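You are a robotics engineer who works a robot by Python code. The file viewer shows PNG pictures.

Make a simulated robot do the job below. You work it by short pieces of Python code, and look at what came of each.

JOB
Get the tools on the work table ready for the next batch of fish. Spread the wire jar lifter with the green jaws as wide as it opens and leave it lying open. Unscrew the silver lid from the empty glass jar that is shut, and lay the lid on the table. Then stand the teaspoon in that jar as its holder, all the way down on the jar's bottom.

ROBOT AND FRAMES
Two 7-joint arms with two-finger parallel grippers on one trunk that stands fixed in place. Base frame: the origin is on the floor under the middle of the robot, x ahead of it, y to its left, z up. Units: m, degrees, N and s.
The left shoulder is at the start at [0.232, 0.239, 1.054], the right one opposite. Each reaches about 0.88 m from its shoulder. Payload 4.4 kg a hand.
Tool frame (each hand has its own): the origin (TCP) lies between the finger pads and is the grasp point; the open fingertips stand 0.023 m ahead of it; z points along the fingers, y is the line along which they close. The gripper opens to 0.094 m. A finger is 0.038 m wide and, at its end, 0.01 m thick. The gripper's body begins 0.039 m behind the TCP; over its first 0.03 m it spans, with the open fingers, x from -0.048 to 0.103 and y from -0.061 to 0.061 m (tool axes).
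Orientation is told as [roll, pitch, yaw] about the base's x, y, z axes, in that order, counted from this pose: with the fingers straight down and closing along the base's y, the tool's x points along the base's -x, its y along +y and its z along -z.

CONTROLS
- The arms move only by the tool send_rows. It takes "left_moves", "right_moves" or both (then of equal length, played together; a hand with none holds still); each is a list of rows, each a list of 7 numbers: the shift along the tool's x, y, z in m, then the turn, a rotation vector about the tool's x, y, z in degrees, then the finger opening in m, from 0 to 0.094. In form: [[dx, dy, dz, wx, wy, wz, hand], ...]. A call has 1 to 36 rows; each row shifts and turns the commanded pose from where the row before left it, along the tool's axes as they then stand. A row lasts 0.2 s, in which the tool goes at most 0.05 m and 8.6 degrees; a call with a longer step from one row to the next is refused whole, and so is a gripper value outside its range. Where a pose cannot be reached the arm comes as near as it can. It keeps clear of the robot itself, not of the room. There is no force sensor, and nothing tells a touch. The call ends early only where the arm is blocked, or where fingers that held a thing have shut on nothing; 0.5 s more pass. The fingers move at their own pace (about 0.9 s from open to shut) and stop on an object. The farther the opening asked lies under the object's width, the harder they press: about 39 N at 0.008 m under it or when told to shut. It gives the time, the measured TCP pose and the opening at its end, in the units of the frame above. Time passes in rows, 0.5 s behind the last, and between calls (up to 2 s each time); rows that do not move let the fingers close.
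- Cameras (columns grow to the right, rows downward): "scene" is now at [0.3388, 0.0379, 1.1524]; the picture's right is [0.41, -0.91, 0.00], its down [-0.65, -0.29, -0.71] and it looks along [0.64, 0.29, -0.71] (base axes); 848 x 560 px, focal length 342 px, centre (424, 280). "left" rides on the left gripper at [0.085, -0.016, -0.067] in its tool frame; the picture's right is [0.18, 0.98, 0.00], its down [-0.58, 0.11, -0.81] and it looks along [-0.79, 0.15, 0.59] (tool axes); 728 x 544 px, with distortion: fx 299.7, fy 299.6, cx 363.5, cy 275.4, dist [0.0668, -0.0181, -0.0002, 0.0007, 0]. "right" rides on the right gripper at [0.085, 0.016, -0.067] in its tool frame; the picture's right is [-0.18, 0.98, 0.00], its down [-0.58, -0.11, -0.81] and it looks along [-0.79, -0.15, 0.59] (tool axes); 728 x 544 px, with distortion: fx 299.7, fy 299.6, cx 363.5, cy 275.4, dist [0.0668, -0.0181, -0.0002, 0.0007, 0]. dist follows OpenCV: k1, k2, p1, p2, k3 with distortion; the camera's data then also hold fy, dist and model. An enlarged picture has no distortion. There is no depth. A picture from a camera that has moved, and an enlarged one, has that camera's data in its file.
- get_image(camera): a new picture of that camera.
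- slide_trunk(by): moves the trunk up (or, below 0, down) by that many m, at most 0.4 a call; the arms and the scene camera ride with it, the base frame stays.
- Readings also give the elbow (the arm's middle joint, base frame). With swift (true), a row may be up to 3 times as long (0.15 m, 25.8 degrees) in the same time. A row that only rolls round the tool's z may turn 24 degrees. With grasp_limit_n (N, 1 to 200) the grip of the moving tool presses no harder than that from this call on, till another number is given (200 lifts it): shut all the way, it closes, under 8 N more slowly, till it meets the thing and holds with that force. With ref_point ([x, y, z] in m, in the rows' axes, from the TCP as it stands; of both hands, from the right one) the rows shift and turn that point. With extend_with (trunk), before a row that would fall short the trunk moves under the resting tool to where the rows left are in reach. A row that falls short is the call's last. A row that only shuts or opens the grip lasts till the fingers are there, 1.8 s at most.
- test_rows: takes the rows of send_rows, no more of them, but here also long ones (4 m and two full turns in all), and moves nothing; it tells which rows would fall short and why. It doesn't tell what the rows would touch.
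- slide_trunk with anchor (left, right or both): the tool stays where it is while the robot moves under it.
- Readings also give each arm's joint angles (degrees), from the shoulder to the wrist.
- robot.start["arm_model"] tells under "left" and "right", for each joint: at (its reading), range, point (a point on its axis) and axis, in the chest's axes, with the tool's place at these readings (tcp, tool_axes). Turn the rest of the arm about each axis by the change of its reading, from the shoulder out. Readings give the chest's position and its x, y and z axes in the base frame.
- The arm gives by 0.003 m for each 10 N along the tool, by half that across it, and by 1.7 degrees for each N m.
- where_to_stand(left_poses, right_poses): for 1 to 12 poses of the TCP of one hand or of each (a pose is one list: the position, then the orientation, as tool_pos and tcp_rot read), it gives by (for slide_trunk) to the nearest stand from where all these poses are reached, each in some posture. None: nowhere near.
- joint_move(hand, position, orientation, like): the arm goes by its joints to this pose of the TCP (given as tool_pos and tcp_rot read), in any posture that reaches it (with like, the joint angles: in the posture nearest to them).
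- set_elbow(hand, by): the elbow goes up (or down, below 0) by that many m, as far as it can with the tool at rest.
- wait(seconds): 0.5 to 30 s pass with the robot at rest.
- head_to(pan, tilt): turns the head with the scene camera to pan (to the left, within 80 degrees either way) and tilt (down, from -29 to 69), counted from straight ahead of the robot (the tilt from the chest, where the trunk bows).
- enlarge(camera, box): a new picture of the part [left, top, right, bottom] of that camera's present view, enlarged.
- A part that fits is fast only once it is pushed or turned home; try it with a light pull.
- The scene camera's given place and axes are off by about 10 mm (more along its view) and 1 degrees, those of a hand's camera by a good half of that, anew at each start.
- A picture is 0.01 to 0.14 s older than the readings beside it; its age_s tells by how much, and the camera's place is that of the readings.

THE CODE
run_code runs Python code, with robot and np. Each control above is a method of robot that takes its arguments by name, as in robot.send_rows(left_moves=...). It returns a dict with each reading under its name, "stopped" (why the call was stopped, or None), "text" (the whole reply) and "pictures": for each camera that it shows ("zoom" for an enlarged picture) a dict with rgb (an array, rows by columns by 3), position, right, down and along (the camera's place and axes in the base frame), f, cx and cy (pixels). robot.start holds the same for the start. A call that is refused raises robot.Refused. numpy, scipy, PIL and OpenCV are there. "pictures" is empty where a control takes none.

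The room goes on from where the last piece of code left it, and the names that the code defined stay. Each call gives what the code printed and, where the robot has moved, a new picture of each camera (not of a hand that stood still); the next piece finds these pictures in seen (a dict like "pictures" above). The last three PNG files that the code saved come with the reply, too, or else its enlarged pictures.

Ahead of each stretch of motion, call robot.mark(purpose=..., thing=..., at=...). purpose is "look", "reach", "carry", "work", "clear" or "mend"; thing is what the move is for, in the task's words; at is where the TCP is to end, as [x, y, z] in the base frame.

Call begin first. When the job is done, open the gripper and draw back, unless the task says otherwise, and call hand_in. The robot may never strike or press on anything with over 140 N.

Request:
begin()

```text
The code runs in /workdir/runs/start0.
time_s: 0.0
left_tool_pos: [0.4256, 0.316, 1.102]
left_tcp_rot: [0.0, 0.0, -0.1]
left_width: 0.0938
left_joint angles: [85.7, 143.5, -21.8, 141.9, 140.6, -82.1, 39.5]
left_elbow: [0.1416, 0.5183, 1.2874]
right_tool_pos: [0.6153, -0.1967, 1.0974]
right_tcp_rot: [0.0, -0.1, 0.0]
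right_width: 0.0941
right_joint angles: [114.4, 73.5, -39.9, 117.5, 109.0, -115.2, 76.0]
right_elbow: [0.5124, -0.4906, 1.1038]
trunk travel left (down, up): [-0.073, 0.316]
chest position: [0.1874, -0.0001, 1.0621]
chest axes: [[0.7968, -0.0002, -0.6042], [0.0002, 1.0, 0.0], [0.6042, -0.0001, 0.7968]]
head pan, tilt: [24.4, 45.1]
at 0 s; pictures: scene, right, left
```

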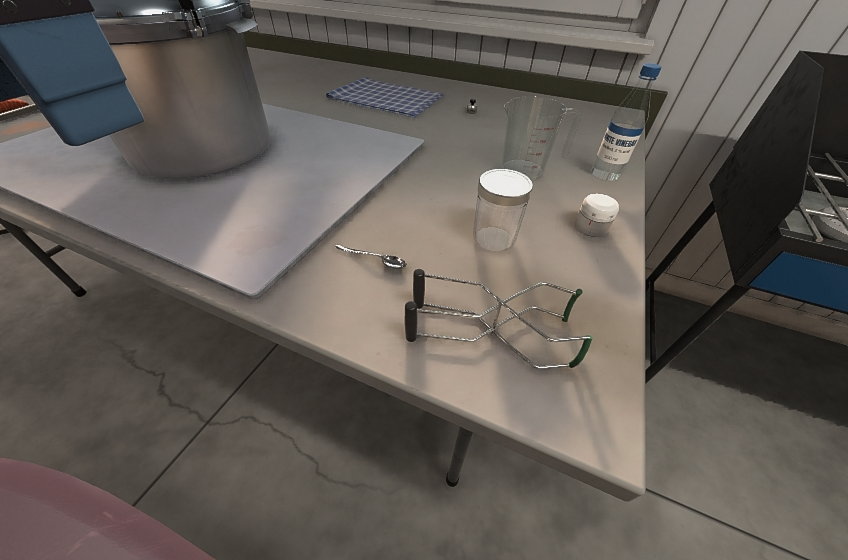

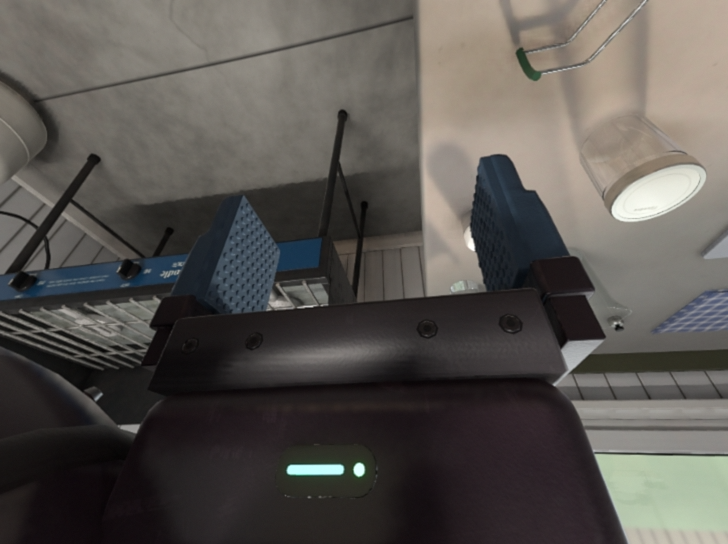

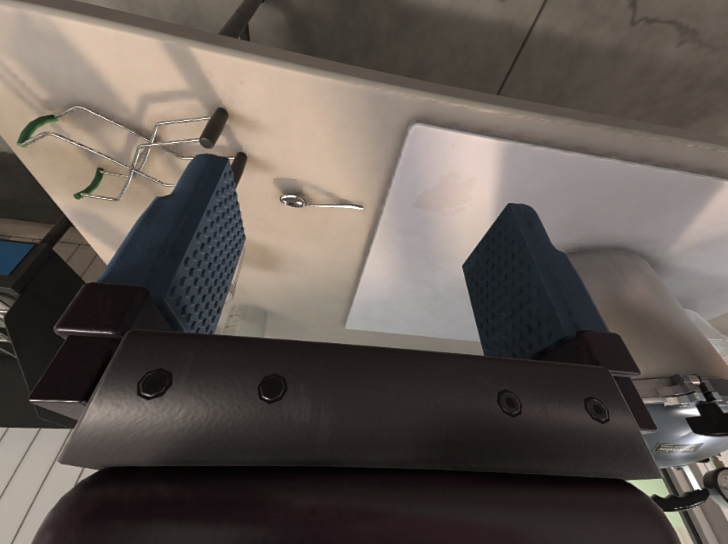

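```python
import json
print(robot.start.keys())
for k,v in robot.start['pictures'].items():
    print(k,{a:(b if a!='rgb' else b.shape) for a,b in v.items()})
print(robot.start['arm_model'])
z=robot.enlarge(camera='scene',box=[390,240,610,390])
z1=z['pictures']['zoom']
z=robot.enlarge(camera='scene',box=[440,150,570,265])
z2=z['pictures']['zoom']
z=robot.enlarge(camera='scene',box=[320,220,430,290])
z3=z['pictures']['zoom']
print({a:(b if a!='rgb' else b.shape) for a,b in z1.items()})
```

```text
dict_keys(['stopped', 'text', 'time_s', 'left_tool_pos', 'left_tcp_rot', 'left_width', 'left_joint angles', 'left_elbow', 'right_tool_pos', 'right_tcp_rot', 'right_width', 'right_joint angles', 'right_elbow', 'trunk travel left (down, up)', 'chest position', 'chest axes', 'head pan, tilt', 'pictures', 'arm_model'])
scene {'position': array([0.3388, 0.0379, 1.1524]), 'right': array([ 0.4132, -0.9106,  0.    ]), 'down': array([-0.6453, -0.2929, -0.7055]), 'along': array([ 0.6425,  0.2916, -0.7087]), 'f': 342.5, 'cx': 424.0, 'cy': 280.0, 'age_s': 0.024, 'rgb': (560, 848, 3)}
right {'position': array([ 0.5312, -0.1803,  1.1661]), 'right': array([0.186 , 0.9825, 0.0016]), 'down': array([ 0.5822, -0.1115,  0.8053]), 'along': array([ 0.7914, -0.1489, -0.5929]), 'f': 299.7, 'cx': 363.5, 'cy': 275.4, 'fy': 299.6, 'dist': array([ 0.0668, -0.0181, -0.0002,  0.0007,  0.    ]), 'model': 'radial', 'age_s': 0.036, 'rgb': (544, 728, 3)}
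left {'position': array([0.3395, 0.3   , 1.1703]), 'right': array([-1.827e-01,  9.832e-01, -1.000e-04]), 'down': array([0.582 , 0.1082, 0.806 ]), 'along': array([ 0.7925,  0.1471, -0.592 ]), 'f': 299.7, 'cx': 363.5, 'cy': 275.4, 'fy': 299.6, 'dist': array([ 0.0668, -0.0181, -0.0002,  0.0007,  0.    ]), 'model': 'radial', 'age_s': 0.018, 'rgb': (544, 728, 3)}
{'left': {'at': [85.74, 143.54, -21.8, 141.94, 140.63, -82.06, 39.51], 'range': [[-66.0, 170.0], [-23.0, 147.0], [-147.0, 147.0], [2.0, 144.0], [-164.0, 164.0], [-115.0, 115.0], [-172.0, 172.0]], 'point': [[0.02, 0.1708, 0.0], [0.0418, 0.2388, 0.0193], [-0.0246, 0.3238, 0.0508], [-0.1679, 0.5202, 0.1536], [-0.0938, 0.4638, 0.2212], [0.0688, 0.3156, 0.3038], [0.1021, 0.3156, 0.26]], 'axis': [[0.0, -0.9553, -0.2955], [0.0744, -0.2947, 0.9527], [0.5912, -0.7564, -0.2801], [0.7181, 0.6517, -0.2442], [-0.6919, 0.6306, -0.3517], [-0.5074, -0.7712, -0.3845], [-0.6043, 0.0004, 0.7968]], 'slides': [False, False, False, False, False, False, False], 'tcp': [0.1667, 0.3156, 0.1747], 'tool_axes': [[-0.7968, 0.0004, -0.6043], [0.0006, 1.0, 0.0], [0.6043, -0.0004, -0.7968]]}, 'right': {'at': [114.42, 73.53, -39.93, 117.5, 109.04, -115.17, 76.05], 'range': [[-66.0, 170.0], [-23.0, 147.0], [-147.0, 147.0], [2.0, 144.0], [-164.0, 164.0], [-115.0, 115.0], [-172.0, 172.0]], 'point': [[0.02, -0.1708, 0.0], [0.0399, -0.2357, 0.0295], [0.0966, -0.3174, 0.0817], [0.2342, -0.4886, 0.2281], [0.2417, -0.403, 0.3045], [0.2223, -0.1966, 0.4152], [0.2555, -0.1966, 0.3714]], 'axis': [[0.0, -0.9553, 0.2955], [0.4135, -0.2691, -0.8698], [0.5047, -0.7274, 0.4649], [-0.8465, -0.3113, 0.4318], [-0.0828, 0.8783, 0.4709], [0.7733, -0.2414, 0.5863], [0.6042, 0.0, -0.7968]], 'slides': [False, False, False, False, False, False, False], 'tcp': [0.3201, -0.1966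, 0.2861], 'tool_axes': [[-0.7968, 0.0003, -0.6042], [0.0003, 1.0, 0.0002], [0.6042, 0.0, -0.7968]]}}
{'position': array([0.3388, 0.0379, 1.1524]), 'right': array([ 0.4132, -0.9106,  0.    ]), 'down': array([-0.6453, -0.2929, -0.7055]), 'along': array([ 0.6425,  0.2916, -0.7087]), 'f': 1278.7, 'cx': 140.3, 'cy': 149.3, 'age_s': 0.024, 'rgb': (560, 848, 3)}
at 0 s; pictures: 002_zoom.png, 003_zoom.png, 004_zoom.png
```

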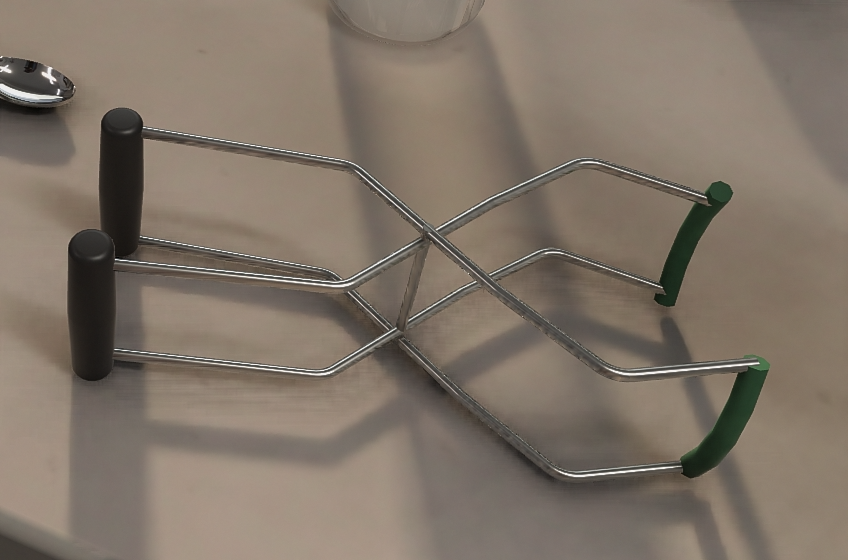

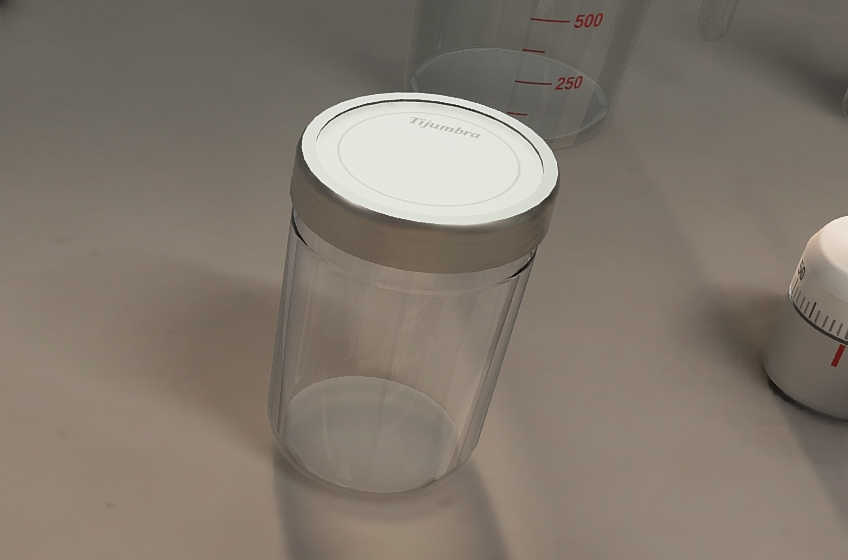

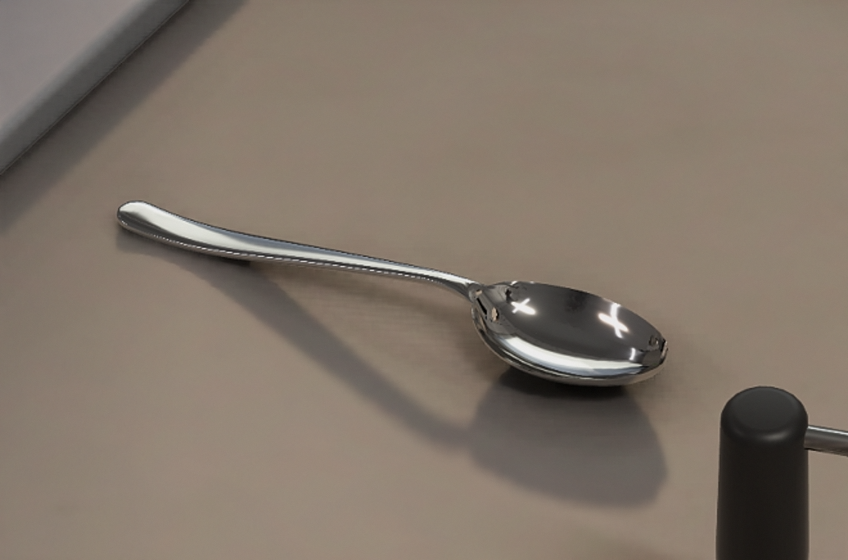

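```python
z=robot.enlarge(camera='left',box=[0,70,260,230]); zl1=z['pictures']['zoom']
z=robot.enlarge(camera='left',box=[260,160,380,240]); zl2=z['pictures']['zoom']
z=robot.enlarge(camera='right',box=[490,0,728,240]); zr1=z['pictures']['zoom']
for q in (zl1,zl2,zr1): print({a:(b if a!='rgb' else b.shape) for a,b in q.items()})
```

```text
{'position': array([0.3395, 0.3   , 1.1703]), 'right': array([-1.827e-01,  9.832e-01, -1.000e-04]), 'down': array([0.582 , 0.1082, 0.806 ]), 'along': array([ 0.7925,  0.1471, -0.592 ]), 'f': 893.3, 'cx': 1027.4, 'cy': 632.3, 'age_s': 0.018, 'rgb': (543, 728, 3)}
{'position': array([0.3395, 0.3   , 1.1703]), 'right': array([-1.827e-01,  9.832e-01, -1.000e-04]), 'down': array([0.582 , 0.1082, 0.806 ]), 'along': array([ 0.7925,  0.1471, -0.592 ]), 'f': 1831.3, 'cx': 627.3, 'cy': 728.0, 'age_s': 0.018, 'rgb': (543, 728, 3)}
{'position': array([ 0.5312, -0.1803,  1.1661]), 'right': array([0.186 , 0.9825, 0.0016]), 'down': array([ 0.5822, -0.1115,  0.8053]), 'along': array([ 0.7914, -0.1489, -0.5929]), 'f': 708.6, 'cx': -117.2, 'cy': 621.7, 'age_s': 0.036, 'rgb': (543, 728, 3)}
at 0 s; pictures: 005_zoom.png, 006_zoom.png, 007_zoom.png
```

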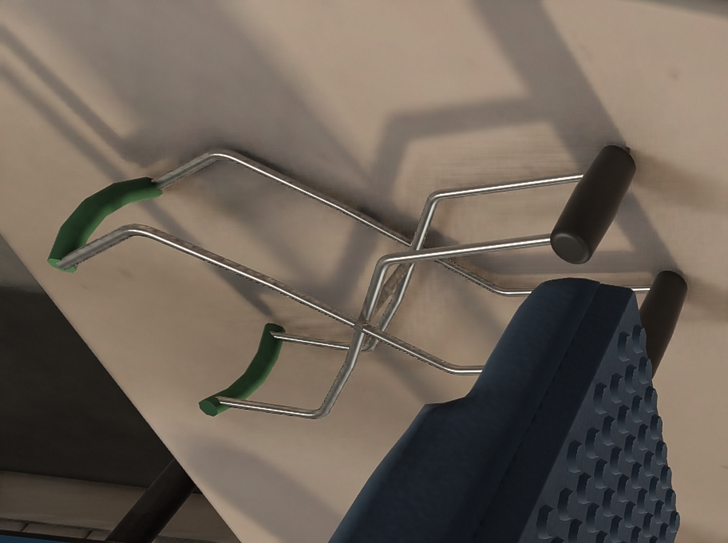

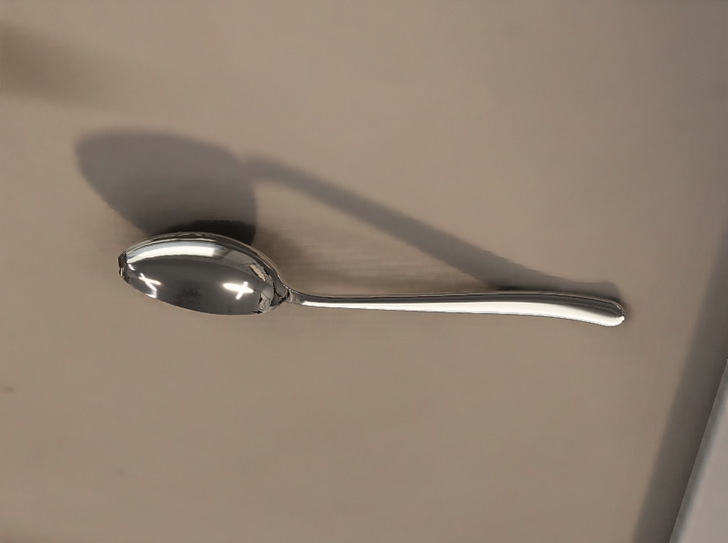

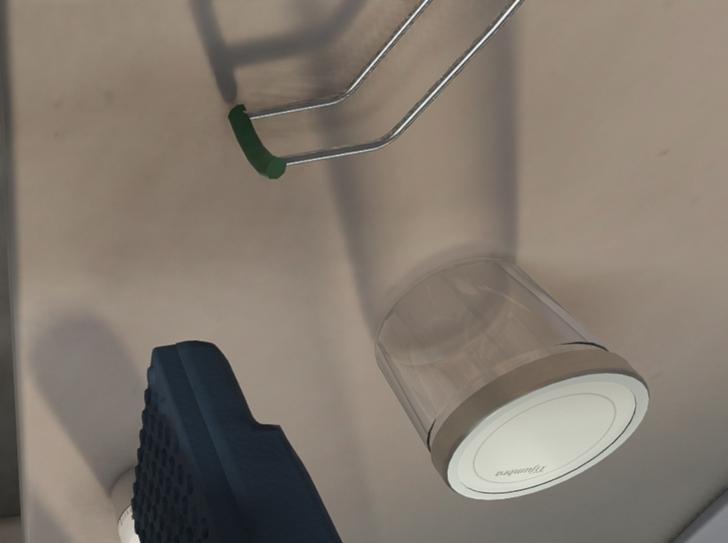

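```python
import cv2
from scipy.spatial.transform import Rotation as Rot
np.set_printoptions(precision=4,suppress=True,linewidth=150)
def ray(p,u,v):
    if 'dist' in p and p.get('dist') is not None:
        K=np.array([[p['f'],0,p['cx']],[0,p.get('fy',p['f']),p['cy']],[0,0,1]])
        x,y=cv2.undistortPoints(np.array([[[u,v]]],float),K,np.array(p['dist'],float))[0,0]
    else:
        x,y=(u-p['cx'])/p['f'],(v-p['cy'])/p['f']
    d=x*np.array(p['right'])+y*np.array(p['down'])+np.array(p['along'])
    return np.array(p['position'],float),d/np.linalg.norm(d)
def tri(*obs):
    A=np.zeros((3,3));b=np.zeros(3);rs=[ray(*o) for o in obs]
    for o,d in rs:
        M=np.eye(3)-np.outer(d,d);A+=M;b+=M@o
    X=np.linalg.solve(A,b)
    return X,[round(float(np.linalg.norm(np.cross(X-o,d))),4) for o,d in rs]
def onz(p,u,v,z):
    o,d=ray(p,u,v);return o+d*(z-o[2])/d[2]
def proj(p,X):
    X=np.atleast_2d(X)-p['position']
    c=np.stack([X@p['right'],X@p['down'],X@p['along']],1)
    if 'dist' in p and p.get('dist') is not None:
        K=np.array([[p['f'],0,p['cx']],[0,p.get('fy',p['f']),p['cy']],[0,0,1]])
        return cv2.projectPoints(c,np.zeros(3),np.zeros(3),K,np.array(p['dist'],float))[0][:,0]
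    return np.stack([p['f']*c[:,0]/c[:,2]+p['cx'],p['f']*c[:,1]/c[:,2]+p['cy']],1)
S0=robot.start['pictures']
P={
'near handle top':[(z1,91,244),(zl1,570,248)],
'hinge top':[(z1,428,232),(zl1,362,326)],
'hinge bot':[(z1,401,333),(zl1,414,250)],
'near green top':[(z1,757,363),(zl1,62,263)],
'far green top':[(z1,719,191),(zl1,209,407),(zr1,276,169)],
'far bend top':[(z1,584,161),(zl1,321,414),(zr1,386,143)],
'far bend bot':[(z1,548,251),(zl1,370,347),(zr1,342,98)],
'near bend top':[(z1,617,375),(zl1,134,230)],
'near bend bot':[(z1,563,475),(zl1,218,153)],
'nearH bend top':[(z1,345,286),(zl1,383,261)],
'nearH bend bot':[(z1,325,374),(zl1,434,196)],
'farH bend top':[(z1,352,166),(zl1,453,369)],
'farH bend bot':[(z1,331,272),(zl1,501,292)],
'spoon tip':[(z3,667,350),(zl2,120,265)],
'spoon end':[(z3,118,212),(zl2,624,314)],
'spoon neck':[(z3,472,290),(zl2,290,296)],
'lid centre':[(z2,430,157),(zr1,548,436)],
'lid text':[(z2,445,128),(zr1,521,470)],
'board corner':[(S0['scene'],254,295),(S0['left'],413,124)],
'board corner2':[(S0['scene'],424,141),(S0['left'],346,328)],
}
for k,o in P.items(): print(k,*tri(*o))
```

```text
near handle top [0.5646 0.1595 0.847 ] [0.0052, 0.0052]
hinge top [0.6164 0.0655 0.8457] [0.0033, 0.0033]
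hinge bot [0.6147 0.0664 0.7926] [0.0045, 0.0045]
near green top [ 0.6014 -0.0328  0.852 ] [0.0031, 0.0031]
far green top [ 0.6916 -0.0303  0.8285] [0.0115, 0.0058, 0.0068]
far bend top [0.6922 0.0155 0.8232] [0.0108, 0.0054, 0.0065]
far bend bot [0.6923 0.0168 0.7712] [0.0114, 0.0059, 0.0066]
near bend top [0.5815 0.0024 0.8513] [0.0031, 0.0031]
near bend bot [0.5805 0.0047 0.7958] [0.0042, 0.0042]
nearH bend top [0.5862 0.0831 0.8423] [0.0043, 0.0043]
nearH bend bot [0.5858 0.0847 0.7942] [0.0051, 0.0051]
farH bend top [0.633  0.0961 0.8463] [0.0038, 0.0038]
farH bend bot [0.6328 0.0975 0.7895] [0.0048, 0.0048]
spoon tip [0.681  0.2255 0.7889] [0.0059, 0.0059]
spoon end [0.6823 0.3613 0.7778] [0.0057, 0.0057]
spoon neck [0.6816 0.2703 0.7893] [0.005, 0.005]
lid centre [0.8345 0.1194 0.8744] [0.0063, 0.0063]
lid text [0.8611 0.1208 0.8712] [0.0062, 0.0062]
board corner [0.5326 0.3982 0.7851] [0.0083, 0.0083]
board corner2 [1.1205 0.3935 0.7844] [0.0027, 0.0027]
at 0 s; pictures: none, as the robot has not moved
```

```python
fs=robot.enlarge(camera='scene',box=[0,0,230,160])['pictures']['zoom']
fl1=robot.enlarge(camera='left',box=[40,140,300,350])['pictures']['zoom']
fl2=robot.enlarge(camera='left',box=[420,185,680,390])['pictures']['zoom']
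```

```text
at 0 s; pictures: 008_zoom.png, 009_zoom.png, 010_zoom.png
```

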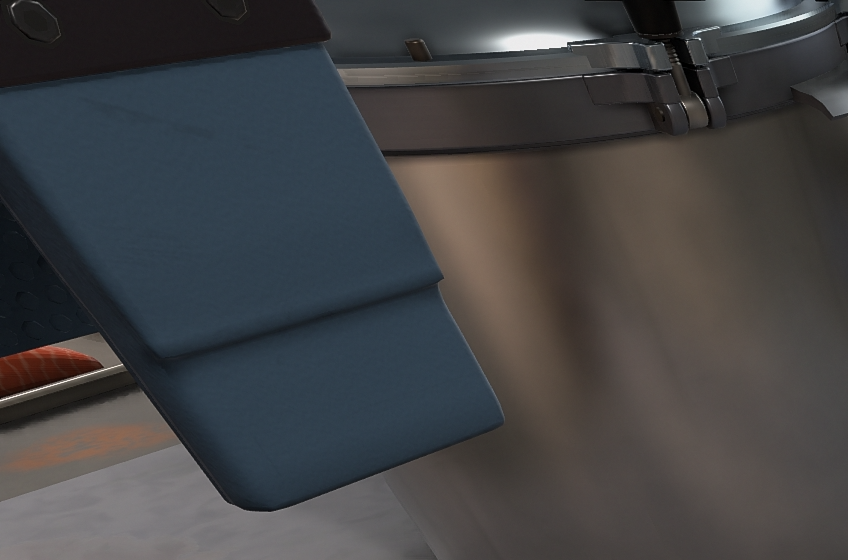

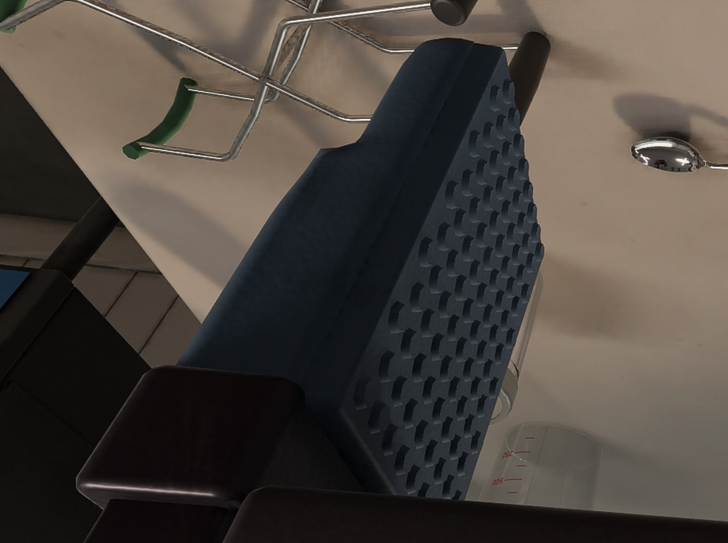

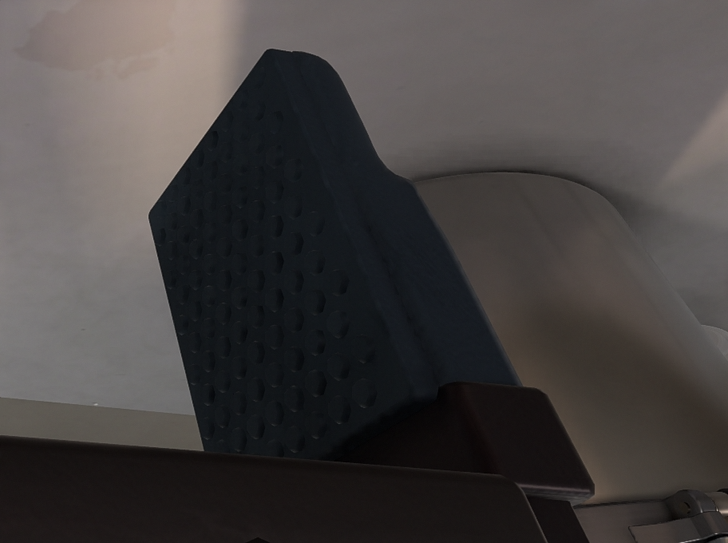

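```python
fr1=robot.enlarge(camera='right',box=[130,180,330,330])['pictures']['zoom']
fr2=robot.enlarge(camera='right',box=[420,145,620,295])['pictures']['zoom']
z4=robot.enlarge(camera='scene',box=[440,55,690,255])['pictures']['zoom']
```

```text
at 0 s; pictures: 011_zoom.png, 012_zoom.png, 013_zoom.png
```

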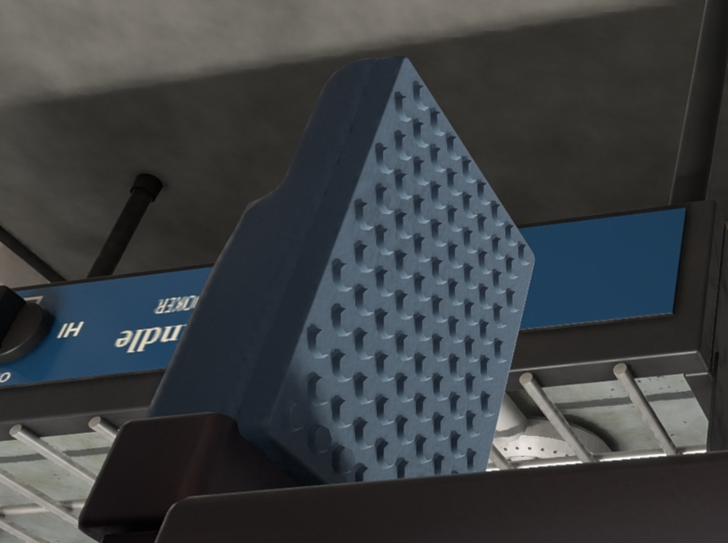

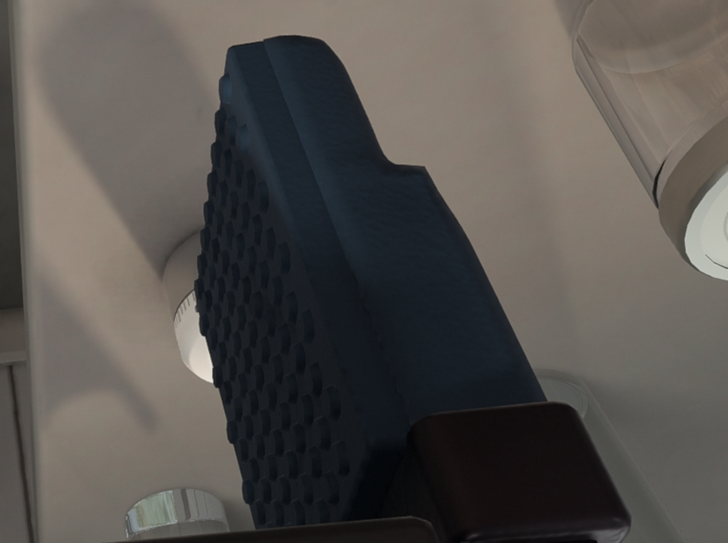

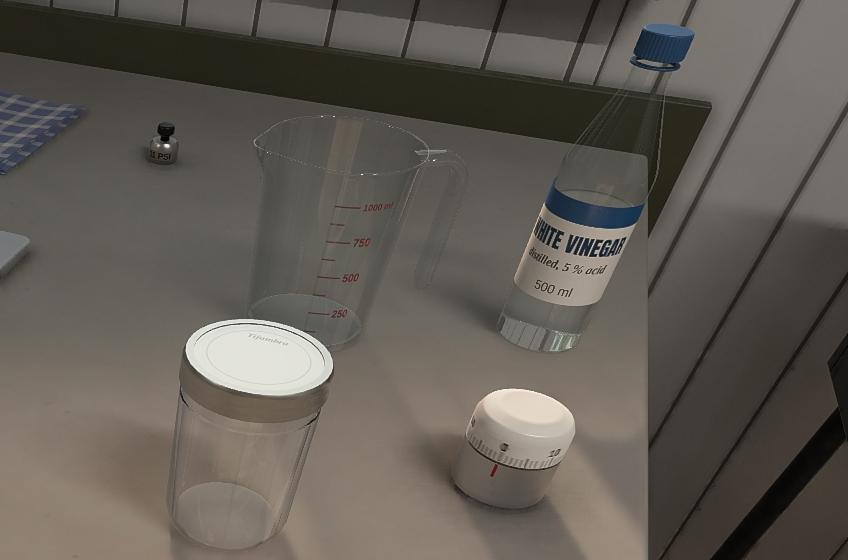

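```python
from scipy.optimize import least_squares
R0=np.diag([-1.,1,-1])
def Rrpy(o): return Rot.from_euler('xyz',o,degrees=True).as_matrix()@R0
def rpyR(R): return Rot.from_matrix(R@R0.T).as_euler('xyz',degrees=True)
def pose(r,h): return np.array(r[h+'_tool_pos'],float),Rrpy(r[h+'_tcp_rot'])
for q in (z1,z2,z3,z4,fs,S0['scene']): q['cam']='scene'
for q in (zl1,zl2,fl1,fl2,S0['left']): q['cam']='left'
for q in (zr1,fr1,fr2,S0['right']): q['cam']='right'
CAL={c:np.zeros(6) for c in ('scene','left','right')}
def cor(p,cal=None):
    e=(cal or CAL)[p['cam']]
    C=np.stack([p['right'],p['down'],p['along']],1)
    q={k:v for k,v in p.items()}
    q['position']=p['position']+C@e[:3]
    C2=C@Rot.from_rotvec(e[3:]).as_matrix()
    q['right'],q['down'],q['along']=C2.T
    return q
pl,Rl=pose(robot.start,'left');pr,Rr=pose(robot.start,'right')
w=0.0478;hx=0.0185
KN=[ (fl1,502,47,pl+Rl@[hx,-w,.023],.0008),(fl1,541,255,pl+Rl@[-hx,-w,.023],.0015),(fl2,268,49,pl+Rl@[hx,w,.023],.0008),(fl2,149,215,pl+Rl@[-hx,w,.023],.0008),
 (fr1,407,57,pr+Rr@[hx,-w,.023],.0008),(fr1,535,258,pr+Rr@[-hx,-w,.023],.0008),(fr2,229,47,pr+Rr@[hx,w,.023],.0008),(fr2,198,295,pr+Rr@[-hx,w,.023],.002),
 (fs,226,502,pl+Rl@[hx,-w,.023],.0015),(fs,504,424,pl+Rl@[-hx,-0.056,.022],.002)]
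for p,u,v,X,s in KN: print(p['cam'],(u,v),proj(p,X)[0])
P['weight top']=[(z4,167,127),(S0['right'],619,327)]
P['board corner']=[(S0['scene'],254,295),(S0['left'],413,124)]
def BA(P,KN,extra=None,verbose=True):
    names=list(P);cams=list(CAL)
    x0=np.concatenate([np.concatenate([CAL[c] for c in cams])]+[tri(*[(cor(p),u,v) for p,u,v in P[n]])[0] for n in names])
    def res(x):
        cal={c:x[6*i:6*i+6] for i,c in enumerate(cams)};r=[]
        cache={}
        def cc(p):
            if id(p) not in cache: cache[id(p)]=cor(p,cal)
            return cache[id(p)]
        for c in cams:
            s=1 if c=='scene' else .55
            r+=list(cal[c][:3]/(np.array([.006,.006,.01])*s))+list(cal[c][3:]/(np.radians(.65)*s))
        X={n:x[18+3*i:21+3*i] for i,n in enumerate(names)}
        for n in names:
            for p,u,v in P[n]:
                sg=max(1.0,p['f']/600)
                r+=list((proj(cc(p),X[n])[0]-[u,v])/sg)
        for p,u,v,Y,s in KN:
            q=cc(p);dep=(Y-q['position'])@q['along']
            r+=list((proj(q,Y)[0]-[u,v])*dep/p['f']/s)
        if extra: r+=extra(X)
        return np.array(r)
    sol=least_squares(res,x0,loss='soft_l1',f_scale=2,x_scale=0.01)
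    x=sol.x
    cov=np.linalg.inv(sol.jac.T@sol.jac);sd=np.sqrt(np.diag(cov))
    for i,c in enumerate(cams):
        CAL[c]=x[6*i:6*i+6]
        if verbose: print(c,CAL[c][:3],np.degrees(CAL[c][3:]))
    X={n:x[18+3*i:21+3*i] for i,n in enumerate(names)}
    if verbose:
        for i,n in enumerate(names): print(n,X[n],sd[18+3*i:21+3*i],tri(*[(cor(p),u,v) for p,u,v in P[n]])[1])
        print('cost',sol.cost)
    return X
def extra(X):
    return [(X['board corner'][2]-X['board corner2'][2])/.002]
X=BA(P,KN,extra)
```

```text
left (502, 47) [517.272   61.5675]
left (541, 255) [550.3879 252.8658]
left (268, 49) [231.709   52.9046]
left (149, 215) [125.2718 208.1545]
right (407, 57) [356.7084  76.5748]
right (535, 258) [505.0649 292.746 ]
right (229, 47) [273.1298  48.235 ]
right (198, 295) [227.3099 323.8624]
scene (226, 502) [148.8498 540.9584]
scene (504, 424) [447.8094 445.7183]
scene [ 0.0015  0.005  -0.0146] [-0.6786  0.4449 -0.6991]
left [-0.0013 -0.0014  0.0079] [-0.0614 -0.0988 -0.0655]
right [-0.0003  0.004  -0.0114] [-0.3421 -0.0733 -0.2322]
near handle top [0.5715 0.1558 0.8314] [0.0017 0.0015 0.0023] [0.0, 0.0]
hinge top [0.6304 0.0556 0.8257] [0.0022 0.0017 0.0028] [0.0003, 0.0003]
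hinge bot [0.629  0.0555 0.7684] [0.0023 0.0018 0.0032] [0.0001, 0.0001]
near green top [ 0.6204 -0.0532  0.8265] [0.0025 0.0018 0.0033] [0.0003, 0.0003]
far green top [ 0.6911 -0.0332  0.8272] [0.0023 0.0015 0.0031] [0.0004, 0.0002, 0.0004]
far bend top [0.691  0.0133 0.8225] [0.0024 0.0015 0.0029] [0.0001, 0.0001, 0.0]
far bend bot [0.6911 0.014  0.7698] [0.0026 0.0017 0.0035] [0.0003, 0.0002, 0.0001]
near bend top [ 0.5973 -0.0139  0.8275] [0.0022 0.0018 0.0031] [0.0005, 0.0005]
near bend bot [ 0.596  -0.0124  0.7676] [0.0023 0.0019 0.0035] [0.0003, 0.0003]
nearH bend top [0.5977 0.0745 0.8226] [0.0019 0.0016 0.0027] [0.0, 0.0]
nearH bend bot [0.5976 0.0751 0.7708] [0.0021 0.0018 0.003 ] [0.0001, 0.0001]
farH bend top [0.646  0.0886 0.8281] [0.0022 0.0017 0.0027] [0.0003, 0.0003]
farH bend bot [0.6465 0.0889 0.767 ] [0.0024 0.0018 0.0032] [0.0003, 0.0003]
spoon tip [0.6904 0.2233 0.7723] [0.0028 0.002  0.0032] [0.001, 0.001]
spoon end [0.6863 0.3612 0.7657] [0.0034 0.0025 0.0038] [0.0004, 0.0004]
spoon neck [0.6889 0.2692 0.775 ] [0.0029 0.0021 0.0032] [0.0003, 0.0003]
lid centre [0.8215 0.1116 0.8839] [0.0041 0.0023 0.0031] [0.0004, 0.0004]
lid text [0.8477 0.113  0.881 ] [0.0045 0.0024 0.0033] [0.0005, 0.0005]
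board corner [0.533  0.3988 0.7728] [0.0026 0.0028 0.0044] [0.0002, 0.0002]
board corner2 [1.1314 0.3929 0.7727] [0.0108 0.0045 0.0047] [0.0012, 0.0012]
weight top [1.3901 0.3497 0.8003] [0.0257 0.0117 0.0101] [0.0018, 0.0018]
cost 12.970624937772165
at 0 s; pictures: none, as the robot has not moved
```

```python
from PIL import Image, ImageDraw
ZT=0.762
c1,c2,c3,c4,cs=cor(z1),cor(z2),cor(z3),cor(z4),cor(S0['scene'])
print('far handle top',onz(c1,122,119,0.8314))
print('near handle bottom front',onz(c1,93,380,ZT), 'width',np.linalg.norm(onz(c1,68,250,.829)-onz(c1,114,250,.829)))
print('near wire at handle',onz(c1,115,265,.8226),'far',onz(c1,143,132,.828))
for n,(u,v) in dict(corner=(645,492),frontL=(0,208),front=(300,346),rightfar=(645,112),rightmid=(645,300)).items(): print(n,onz(cs,u,v,ZT))
print('timer base front',onz(c4,510,508,ZT),'l',onz(c4,452,472,ZT),'r',onz(c4,549,490,ZT))
print('jug base',onz(c4,305,322,ZT),'bottle base',onz(c4,537,335,ZT))
print('canner base',onz(cs,175,180,ZT+.01),onz(cs,270,148,ZT+.01),onz(cs,130,165,ZT+.01))
# lid circle fit
cr=cor(zr1)
ptsS=[(302,146),(320,112),(360,96),(410,92),(470,100),(520,121),(550,150),(558,175),(540,204),(500,220),(450,224),(400,217),(350,199),(315,172)]
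ptsR=[(447,474),(462,441),(500,407),(550,383),(600,372),(635,378),(649,398),(635,432),(600,462),(550,487),(500,499),(465,496)]
def rs(x):
    r=[]
    for c,pts in ((c2,ptsS),(cr,ptsR)):
        for u,v in pts: r.append(np.linalg.norm(onz(c,u,v,x[2])[:2]-x[:2])-x[3])
    return r
s=least_squares(rs,[.82,.11,.88,.04]);print(s.x,np.abs(s.fun).max())
def circ(c,r,z,n=90):
    t=np.linspace(0,2*np.pi,n);return np.stack([c[0]+r*np.cos(t),c[1]+r*np.sin(t),np.full(n,z)],1)
def draw(p,lines,name,col=(255,0,0)):
    im=Image.fromarray(p['rgb']);d=ImageDraw.Draw(im)
    for L in lines: d.line([tuple(a) for a in proj(p,np.array(L))],fill=col)
    im.save(name)
J=s.x
L=[circ(J,J[3],J[2]),circ(J,J[3]+.001,J[2]-.017),circ(J,J[3],ZT+.008),circ(J,J[3]-.006,ZT)]
draw(c2,L,'a.png');draw(cr,L,'b.png')
```

```text
far handle top [0.6297 0.1718 0.8314]
near handle bottom front [0.5651 0.1529 0.762 ] width 0.015372195483511826
near wire at handle [0.5732 0.1478 0.8226] far [0.63   0.1634 0.828 ]
corner [ 0.5031 -0.1421  0.762 ]
frontL [0.5019 1.0249 0.762 ]
front [0.495  0.2864 0.762 ]
rightfar [ 1.6557 -0.1373  0.762 ]
rightmid [ 0.7878 -0.1409  0.762 ]
timer base front [ 0.9209 -0.056   0.762 ] l [ 0.9455 -0.0153  0.762 ] r [ 0.9532 -0.0783  0.762 ]
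jug base [1.1112 0.1269 0.762 ] bottle base [ 1.1753 -0.0541  0.762 ]
canner base [0.7148 0.7937 0.772 ] [0.9235 0.7192 0.772 ] [0.7167 0.9418 0.772 ]
[0.8275 0.1134 0.8812 0.0417] 0.0024331212049478815
at 0 s; pictures: a.png, b.png
```

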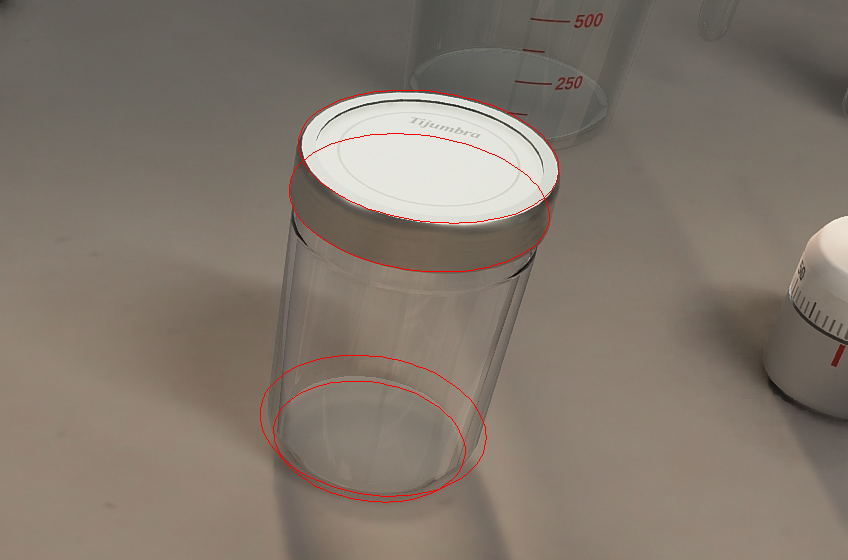

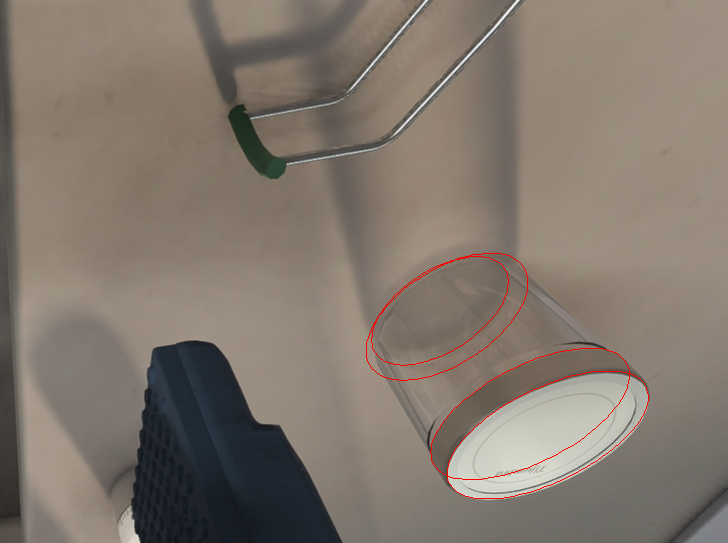

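```python
AM=robot.start['arm_model']
ST=dict(robot.start)
def chest(r=None):
    r=r or ST
    return np.array(r['chest position']),np.array(r['chest axes']).T
def fk(h,q,ch=None):
    m=AM[h];cp,cR=ch or chest()
    R=np.eye(3);t=np.zeros(3);pts=[]
    for i in range(7):
        a=np.array(m['axis'][i]);a=a/np.linalg.norm(a);p=np.array(m['point'][i])
        pts.append(cp+cR@(R@p+t))
        Ri=Rot.from_rotvec(a*np.radians(q[i]-m['at'][i])).as_matrix()
        t=R@(p-Ri@p)+t;R=R@Ri
    return cp+cR@(R@np.array(m['tcp'])+t),cR@R@np.array(m['tool_axes']).T,np.array(pts)
for h in('left','right'): print(fk(h,AM[h]['at']))
def ik(h,p,R,q0,wt=1e-4):
    rg=np.array(AM[h]['range']);q0=np.clip(q0,rg[:,0]+.5,rg[:,1]-.5)
    def f(q):
        a,B,_=fk(h,q)
        return np.concatenate([(a-p)*10,Rot.from_matrix(B@R.T).as_rotvec()*2,(q-q0)*wt])
    s=least_squares(f,q0,bounds=(rg[:,0],rg[:,1]))
    return s.x,np.linalg.norm(s.fun[:6])
def Rzx(z,x):
    z=np.array(z,float);z/=np.linalg.norm(z);x=np.array(x,float);x-=z*(x@z);x/=np.linalg.norm(x)
    return np.stack([x,np.cross(z,x),z],1)
def rows_from(p,R,seq):
    out=[]
    for p2,R2,w in seq:
        out.append([*(R.T@(np.array(p2)-p)),*np.degrees(Rot.from_matrix(R.T@R2).as_rotvec()),float(w)])
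        p,R=np.array(p2),R2
    return [[float(v) for v in r] for r in out]
def side(az,t):
    a,t=np.radians(az),np.radians(t)
    return Rzx([np.cos(a)*np.cos(t),np.sin(a)*np.cos(t),-np.sin(t)],[0,0,1])
from scipy.spatial.transform import Slerp
def track(h,q,wps,n=10):
    p,R,_=fk(h,q)
    for p2,R2 in wps:
        sl=Slerp([0,1],Rot.from_matrix([R,R2]));em=0
        for s in np.linspace(0,1,n+1)[1:]:
            q,e=ik(h,p+(np.array(p2)-p)*s,sl(s).as_matrix(),q);em=max(em,e)
        print(h,np.round(p2,3),np.round(rpyR(R2)),np.round(q),round(em,3),round(e,3),'elbow',fk(h,q)[2][3])
        p,R=np.array(p2),R2
    return q
H=np.array([0.630,0.0556]);ax=np.array([-np.sin(np.radians(14.5)),np.cos(np.radians(14.5))])
G=np.array([*(H+ax*0.051),0.813]);print(G)
JC=np.array([0.8265,0.113])
q=track('left',np.array(AM['left']['at']),[(G,Rrpy([0,0,-75.5])),([*JC,0.889],Rrpy([0,0,-75.5])),([*JC,0.889],Rrpy([0,0,0]))])
q=track('right',np.array(AM['right']['at']),[(G,Rrpy([0,0,-75.5])),([JC[0],JC[1]-.01,0.825],side(80,5))])
q=track('right',np.array(AM['right']['at']),[([JC[0],JC[1]-.01,0.825],side(80,5))])
q=track('right',np.array(AM['right']['at']),[(G,Rrpy([0,0,104.5])),([*JC,0.889],Rrpy([0,0,104.5]))])
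q=track('left',np.array(AM['left']['at']),[([JC[0],JC[1],0.825],side(-45,5))])
```

```text
(array([0.4258, 0.3154, 1.1006]), array([[-1.    ,  0.0007,  0.0001],
       [ 0.0006,  1.    , -0.0004],
       [-0.0001, -0.0004, -1.    ]]), array([[0.2034, 0.1707, 1.05  ],
       [0.2324, 0.2387, 1.0522],
       [0.1986, 0.3237, 1.1174],
       [0.1465, 0.5201, 1.2859],
       [0.2464, 0.4637, 1.295 ],
       [0.4258, 0.3155, 1.2626],
       [0.4259, 0.3155, 1.2076]]))
(array([ 0.6153, -0.1968,  1.0967]), array([[-0.9999,  0.0006,  0.    ],
       [ 0.0005,  1.    , -0.    ],
       [ 0.    , -0.    , -0.9999]]), array([[ 0.2033, -0.1709,  1.05  ],
       [ 0.237 , -0.2358,  1.0615],
       [ 0.3137, -0.3175,  1.0688],
       [ 0.5117, -0.4888,  1.1023],
       [ 0.5639, -0.4032,  1.1587],
       [ 0.6154, -0.1968,  1.2586],
       [ 0.6153, -0.1968,  1.2037]]))
[0.6172 0.105  0.813 ]
left [0.617 0.105 0.813] [  0.   0. -76.] [-63. 147.  90. 117.  85. -67.   2.] 0.344 0.344 elbow [0.4995 0.4606 1.0847]
left [0.826 0.113 0.889] [  0.   0. -76.] [-54. 147.  90.  92.  97. -62. -23.] 1.005 1.005 elbow [0.5021 0.4516 1.1192]
left [0.826 0.113 0.889] [0. 0. 0.] [-54. 147.  90.  92.  97. -62.  52.] 1.006 1.006 elbow [0.5021 0.4516 1.1192]
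right [0.617 0.105 0.813] [  0.   0. -76.] [107.  28. -68.  98.  73. -96. 167.] 0.0 0.0 elbow [ 0.5943 -0.2401  0.9453]
right [0.826 0.103 0.825] [   0.   85. -100.] [ 81.  19. -24.  68. 103. -46. 110.] 0.0 0.0 elbow [ 0.5111 -0.2465  0.8006]
right [0.826 0.103 0.825] [   0.   85. -100.] [ 84.  25. -35.  68. 115. -40. 107.] 0.0 0.0 elbow [ 0.5276 -0.2721  0.8224]
right [0.617 0.105 0.813] [  0.   0. 104.] [108.  28. -69.  99.  74. -95. -13.] 0.0 0.0 elbow [ 0.5972 -0.2408  0.9548]
right [0.826 0.113 0.889] [  0.   0. 104.] [122.  18. -66.  48.  79. -94. -50.] 0.0 0.0 elbow [ 0.6023 -0.1512  1.0338]
left [0.826 0.113 0.825] [  0.  85. 135.] [-66. 147.  76.  95. 108.  26. 163.] 0.444 0.444 elbow [0.4949 0.4671 1.0642]
at 0 s; pictures: none, as the robot has not moved
```

```python
def test(h,seq,st=None):
    p,R=pose(st or ST,h)
    try:
        r=robot.test_rows(**{h+'_moves':rows_from(p,R,seq)});print(h,r['text']);return r
    except robot.Refused as e: print('refused',e)
up=np.array([0,0,1.])
r=test('left',[(G+up*.1,Rrpy([0,0,-75.5]),0),(G,Rrpy([0,0,-75.5]),0),(G+up*.15,Rrpy([0,0,-75.5]),0),([*JC,0.96],Rrpy([0,0,-75.5]),.094),([*JC,0.889],Rrpy([0,0,-75.5]),.094)])
print(r.keys())
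r=test('right',[(G+up*.1,Rrpy([0,0,-75.5]),0),(G,Rrpy([0,0,-75.5]),0),(G+up*.1,Rrpy([0,0,-75.5]),0),([JC[0]-.017,JC[1]-.1,0.86],side(80,5),.094),([JC[0],JC[1]-.01,0.825],side(80,5),.094)])
r=test('right',[(G+up*.1,Rrpy([0,0,104.5]),0),(G,Rrpy([0,0,104.5]),0)])
r=test('left',[([*JC,0.96],Rrpy([0,0,-120]),.094),([*JC,0.889],Rrpy([0,0,-120]),.094)])
```

```text
left every row is in reach
dict_keys(['stopped', 'text', 'every row is in reach', 'pictures'])
right every row is in reach
right every row is in reach
left every row is in reach
at 0 s; pictures: scene
```

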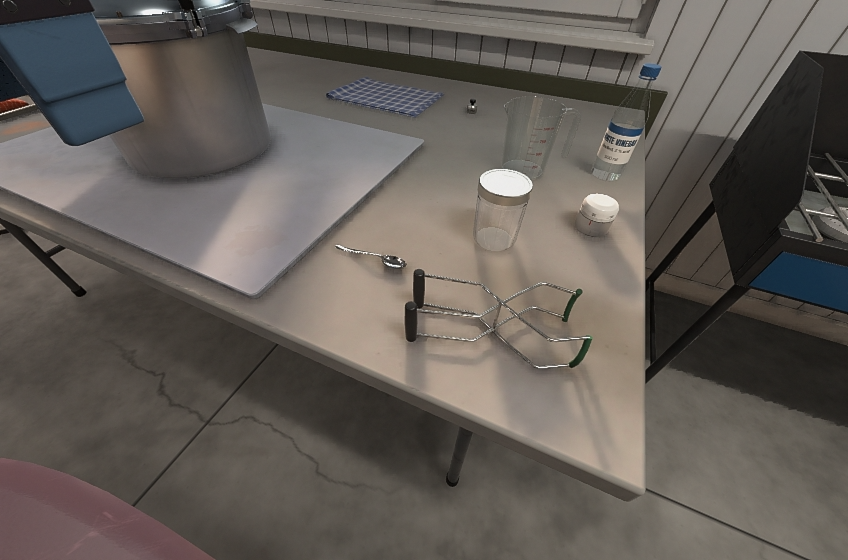

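```python
def test2(sl,sr,st=None):
    n=max(len(sl),len(sr));sl=sl+[sl[-1]]*(n-len(sl));sr=sr+[sr[-1]]*(n-len(sr))
    try:
        r=robot.test_rows(left_moves=rows_from(*pose(st or ST,'left'),sl),right_moves=rows_from(*pose(st or ST,'right'),sr));return r['text']
    except robot.Refused as e: return 'refused '+str(e)
def D(y): return Rrpy([0,0,y])
for az,t,z in [(80,0,.82),(80,5,.815),(80,0,.83)]:
    Rs=side(az,t);g=np.array([*JC,z])-Rs[:,2]*.010
    sr=[(g-Rs[:,2]*.1+up*.05,Rs,.094),(g,Rs,.08)]
    sl=[([*JC,1.0],D(-120),.094),([*JC,1.0],D(-180),.094),([*JC,0.889],D(-180),.094)]+[([*JC,0.889],D(y),.086) for y in range(-160,181,20)]
    print(az,t,z,test2(sl,sr))
```

```text
80 0 0.82 left hand would fall short: row 20, 21 (row 20: joint 3, 7 at its end (1 is at the shoulder); short by 0.001 m and 18.0 degrees; another posture of the arm reaches the last pose; with extend_with the robot looks for a place from which the rows are in reach)
80 5 0.815 left hand would fall short: row 20, 21 (row 20: joint 3, 7 at its end (1 is at the shoulder); short by 0.001 m and 18.0 degrees; another posture of the arm reaches the last pose; with extend_with the robot looks for a place from which the rows are in reach)
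80 0 0.83 left hand would fall short: row 20, 21 (row 20: joint 3, 7 at its end (1 is at the shoulder); short by 0.001 m and 18.0 degrees; another posture of the arm reaches the last pose; with extend_with the robot looks for a place from which the rows are in reach)
at 0 s; pictures: scene
```

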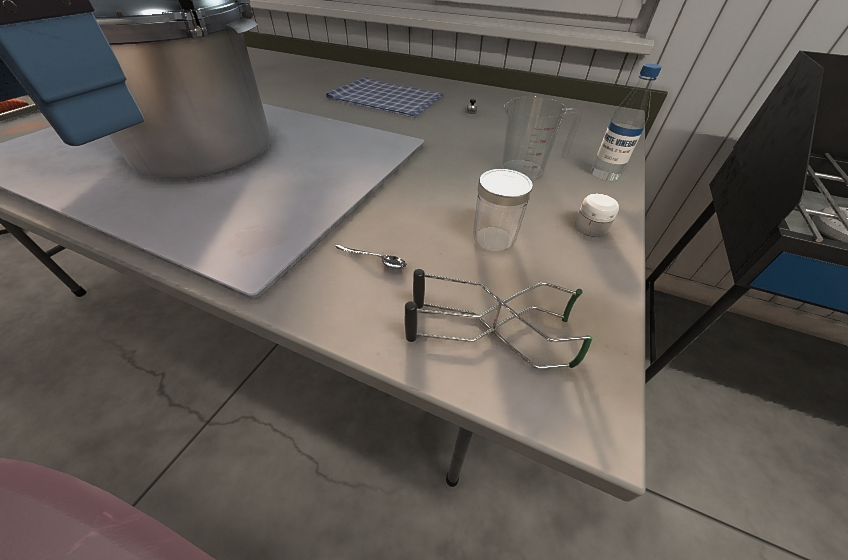

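```python
Rs=side(80,0);g=np.array([*JC,.89])
sr=[(g-Rs[:,2]*.1+up*.05,Rs,.094),(g,Rs,.08)]
sl=[([*JC,1.0],D(-120),.094),([*JC,1.0],D(-180),.094),([*JC,0.889],D(-180),.094),([*JC,0.85],D(-180),.094)]
print(test2(sl,sr))
sl=[([*JC,1.0],D(-120),.094),([*JC,1.0],D(-180),.094),([*JC,0.889],D(-180),.094)]+[([*JC,0.889],D(y),.086) for y in range(-190,-270,-10)]
test('left',sl)
# finger profile
def onplane(p,u,v,o,n):
    a,d=ray(cor(p),u,v);return a+d*((o-a)@n)/(d@n)
for uv in [(229,47),(322,40),(345,70),(388,162),(427,167),(470,240),(548,401),(575,405),(630,525),(412,425)]:
    print(uv,Rr.T@(onplane(fr2,*uv,pr+Rr@[.018,0,0],Rr[:,0])-pr))
for uv in [(176,320),(540,290),(150,392),(565,375)]:
    print(uv,Rr.T@(onplane(S0['right'],*uv,pr+Rr@[.0,0,-.039],Rr[:,2])-pr))
```

```text
every row is in reach
left left hand would fall short: row 8, 9, 10, 11 (row 8: joint 7 at its end (1 is at the shoulder); short by 0.0 m and 5.0 degrees; another posture of the arm reaches the last pose; with extend_with the robot looks for a place from which the rows are in reach)
(229, 47) [0.018  0.0475 0.0237]
(322, 40) [0.018  0.0563 0.0224]
(345, 70) [0.018  0.0571 0.017 ]
(388, 162) [0.018  0.057  0.0029]
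(427, 167) [0.018  0.0599 0.0015]
(470, 240) [ 0.018   0.0603 -0.0081]
(548, 401) [ 0.018   0.06   -0.0258]
(575, 405) [ 0.018   0.0616 -0.0264]
(630, 525) [ 0.018   0.0611 -0.0371]
(412, 425) [ 0.018   0.0501 -0.0267]
(176, 320) [ 0.0258 -0.0478 -0.039 ]
(540, 290) [ 0.0238  0.047  -0.039 ]
(150, 392) [-0.0338 -0.105  -0.039 ]
(565, 375) [-0.042   0.0722 -0.039 ]
at 0 s; pictures: scene
```

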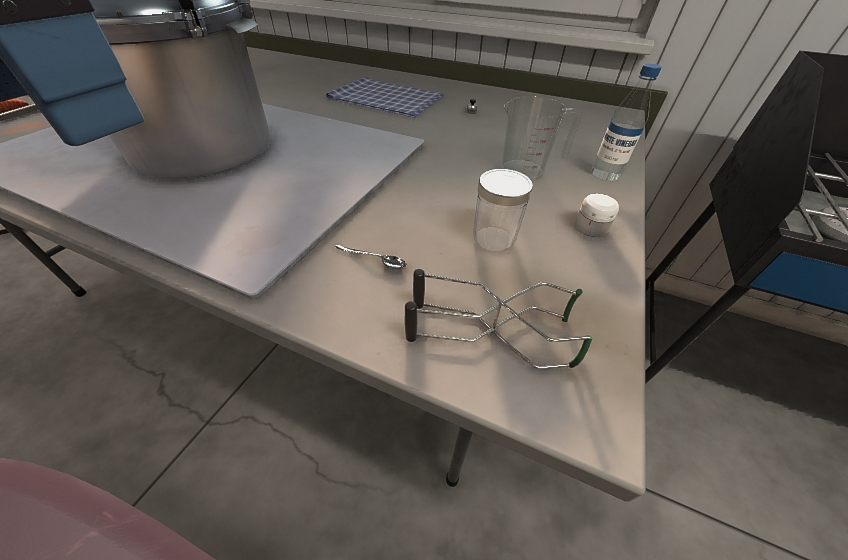

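```python
CMD={h:(*pose(robot.start,h),0.094) for h in('left','right')}
LOG=[]
def ease(n,a=0.3):
    t=(np.arange(n)+.5)/n;v=np.minimum(1,np.minimum(t,1-t)/a);return np.cumsum(v)/v.sum()
def path(start,wps,v=0.04,w=7.5,n=None,blend=0.12,a=0.25):
    # smooth path through way points (p,R,width); corners rounded
    K=[start]+[(np.array(p,float),R,wd) for p,R,wd in wps]
    L=[max(np.linalg.norm(b[0]-a_[0])/v,np.degrees(Rot.from_matrix(a_[1].T@b[1]).magnitude())/w,1e-3) for a_,b in zip(K,K[1:])]
    s=np.concatenate([[0],np.cumsum(L)]);T=s[-1]
    n=n or int(np.ceil(T/(1-a)))
    sl=Slerp(s,Rot.from_matrix([k[1] for k in K]));Pp=np.array([k[0] for k in K])
    f=lambda u:np.array([np.interp(u,s,Pp[:,i]) for i in range(3)])
    out=[]
    for u in ease(n,a)*T:
        u=min(u,T);b=min(blend*T,u,T-u) if len(wps)>1 else 0
        us=np.clip(u+np.linspace(-b,b,9),0,T)
        k=min(int(np.searchsorted(s,u-1e-9)),len(K)-1)
        out.append((np.mean([f(x) for x in us],0),sl(us).mean().as_matrix(),K[max(k,1)][2]))
    return out
def show(r):
    print('t',r['time_s'],'stopped',r['stopped'])
    for h in('left','right'):
        p,R=pose(r,h)
        print(h,p,r[h+'_tcp_rot'],'w',r[h+'_width'],'err',p-CMD[h][0],np.round(np.degrees(Rot.from_matrix(R@CMD[h][1].T).as_rotvec()),1),r[h+'_joint angles'],r[h+'_elbow'])
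def go(left=None,right=None,**kw):
    global ST
    a={};S={'left':left,'right':right};n=max(len(s) for s in S.values() if s)
    for h,s in S.items():
        if s: a[h+'_moves']=rows_from(CMD[h][0],CMD[h][1],s+[s[-1]]*(n-len(s)))
    r=robot.send_rows(**a,**kw)
    for h,s in S.items():
        if s: CMD[h]=s[-1]
    ST={**ST,**r};LOG.append(r);show(ST)
    if r['stopped'] or 'short' in r['text']: print(r['text'])
    return r
def zoom(c,box):
    q=robot.enlarge(camera=c,box=[int(b) for b in box])['pictures']['zoom'];q['cam']=c;return q
def pic(c):
    q=robot.get_image(camera=c)['pictures'][c];q['cam']=c;return q
tgt=np.array([G[0],G[1],0.885])
s=path(CMD['left'],[(tgt+up*.04,D(-75.5),0),(tgt,D(-75.5),0)])
print(len(s));test('left',s)
robot.mark(purpose='reach',thing='wire jar lifter',at=[float(v) for v in G])
r=go(left=s)
print(r['text'])
```

```text
15
left every row is in reach
t 5.1 stopped None
left [0.6169 0.1065 0.8865] [-0.1, 0.0, -75.5] w 0.0001 err [-0.0003  0.0015  0.0015] [-0.   0.1  0. ] [103.2, 61.4, -59.7, 122.2, 85.4, -96.4, 7.6] [0.5455, 0.4425, 1.0139]
right [ 0.6154 -0.1967  1.0972] [0.0, -0.1, 0.0] w 0.0941 err [ 0.0001  0.     -0.0002] [0. 0. 0.] [114.2, 73.5, -40.0, 117.5, 108.9, -115.1, 76.0] [0.5124, -0.4906, 1.1038]
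time_s: 5.1
left_tool_pos: [0.6169, 0.1065, 0.8865]
left_tcp_rot: [-0.1, 0.0, -75.5]
left_width: 0.0001
left_joint angles: [103.2, 61.4, -59.7, 122.2, 85.4, -96.4, 7.6]
left_elbow: [0.5455, 0.4425, 1.0139]
right_tool_pos: [0.6154, -0.1967, 1.0972]
right_tcp_rot: [0.0, -0.1, 0.0]
right_width: 0.0941
right_joint angles: [114.2, 73.5, -40.0, 117.5, 108.9, -115.1, 76.0]
right_elbow: [0.5124, -0.4906, 1.1038]
left joints allow a turn about the tool's z of: [180.0, -160.0]
trunk travel left (down, up): [-0.073, 0.316]
chest position: [0.1862, 0.0003, 1.0638]
chest axes: [[0.7981, 0.0, -0.6025], [0.0, 1.0, 0.0001], [0.6025, 0.0, 0.7981]]
head pan, tilt: [24.4, 45.1]
at 5 s; pictures: scene, left
```

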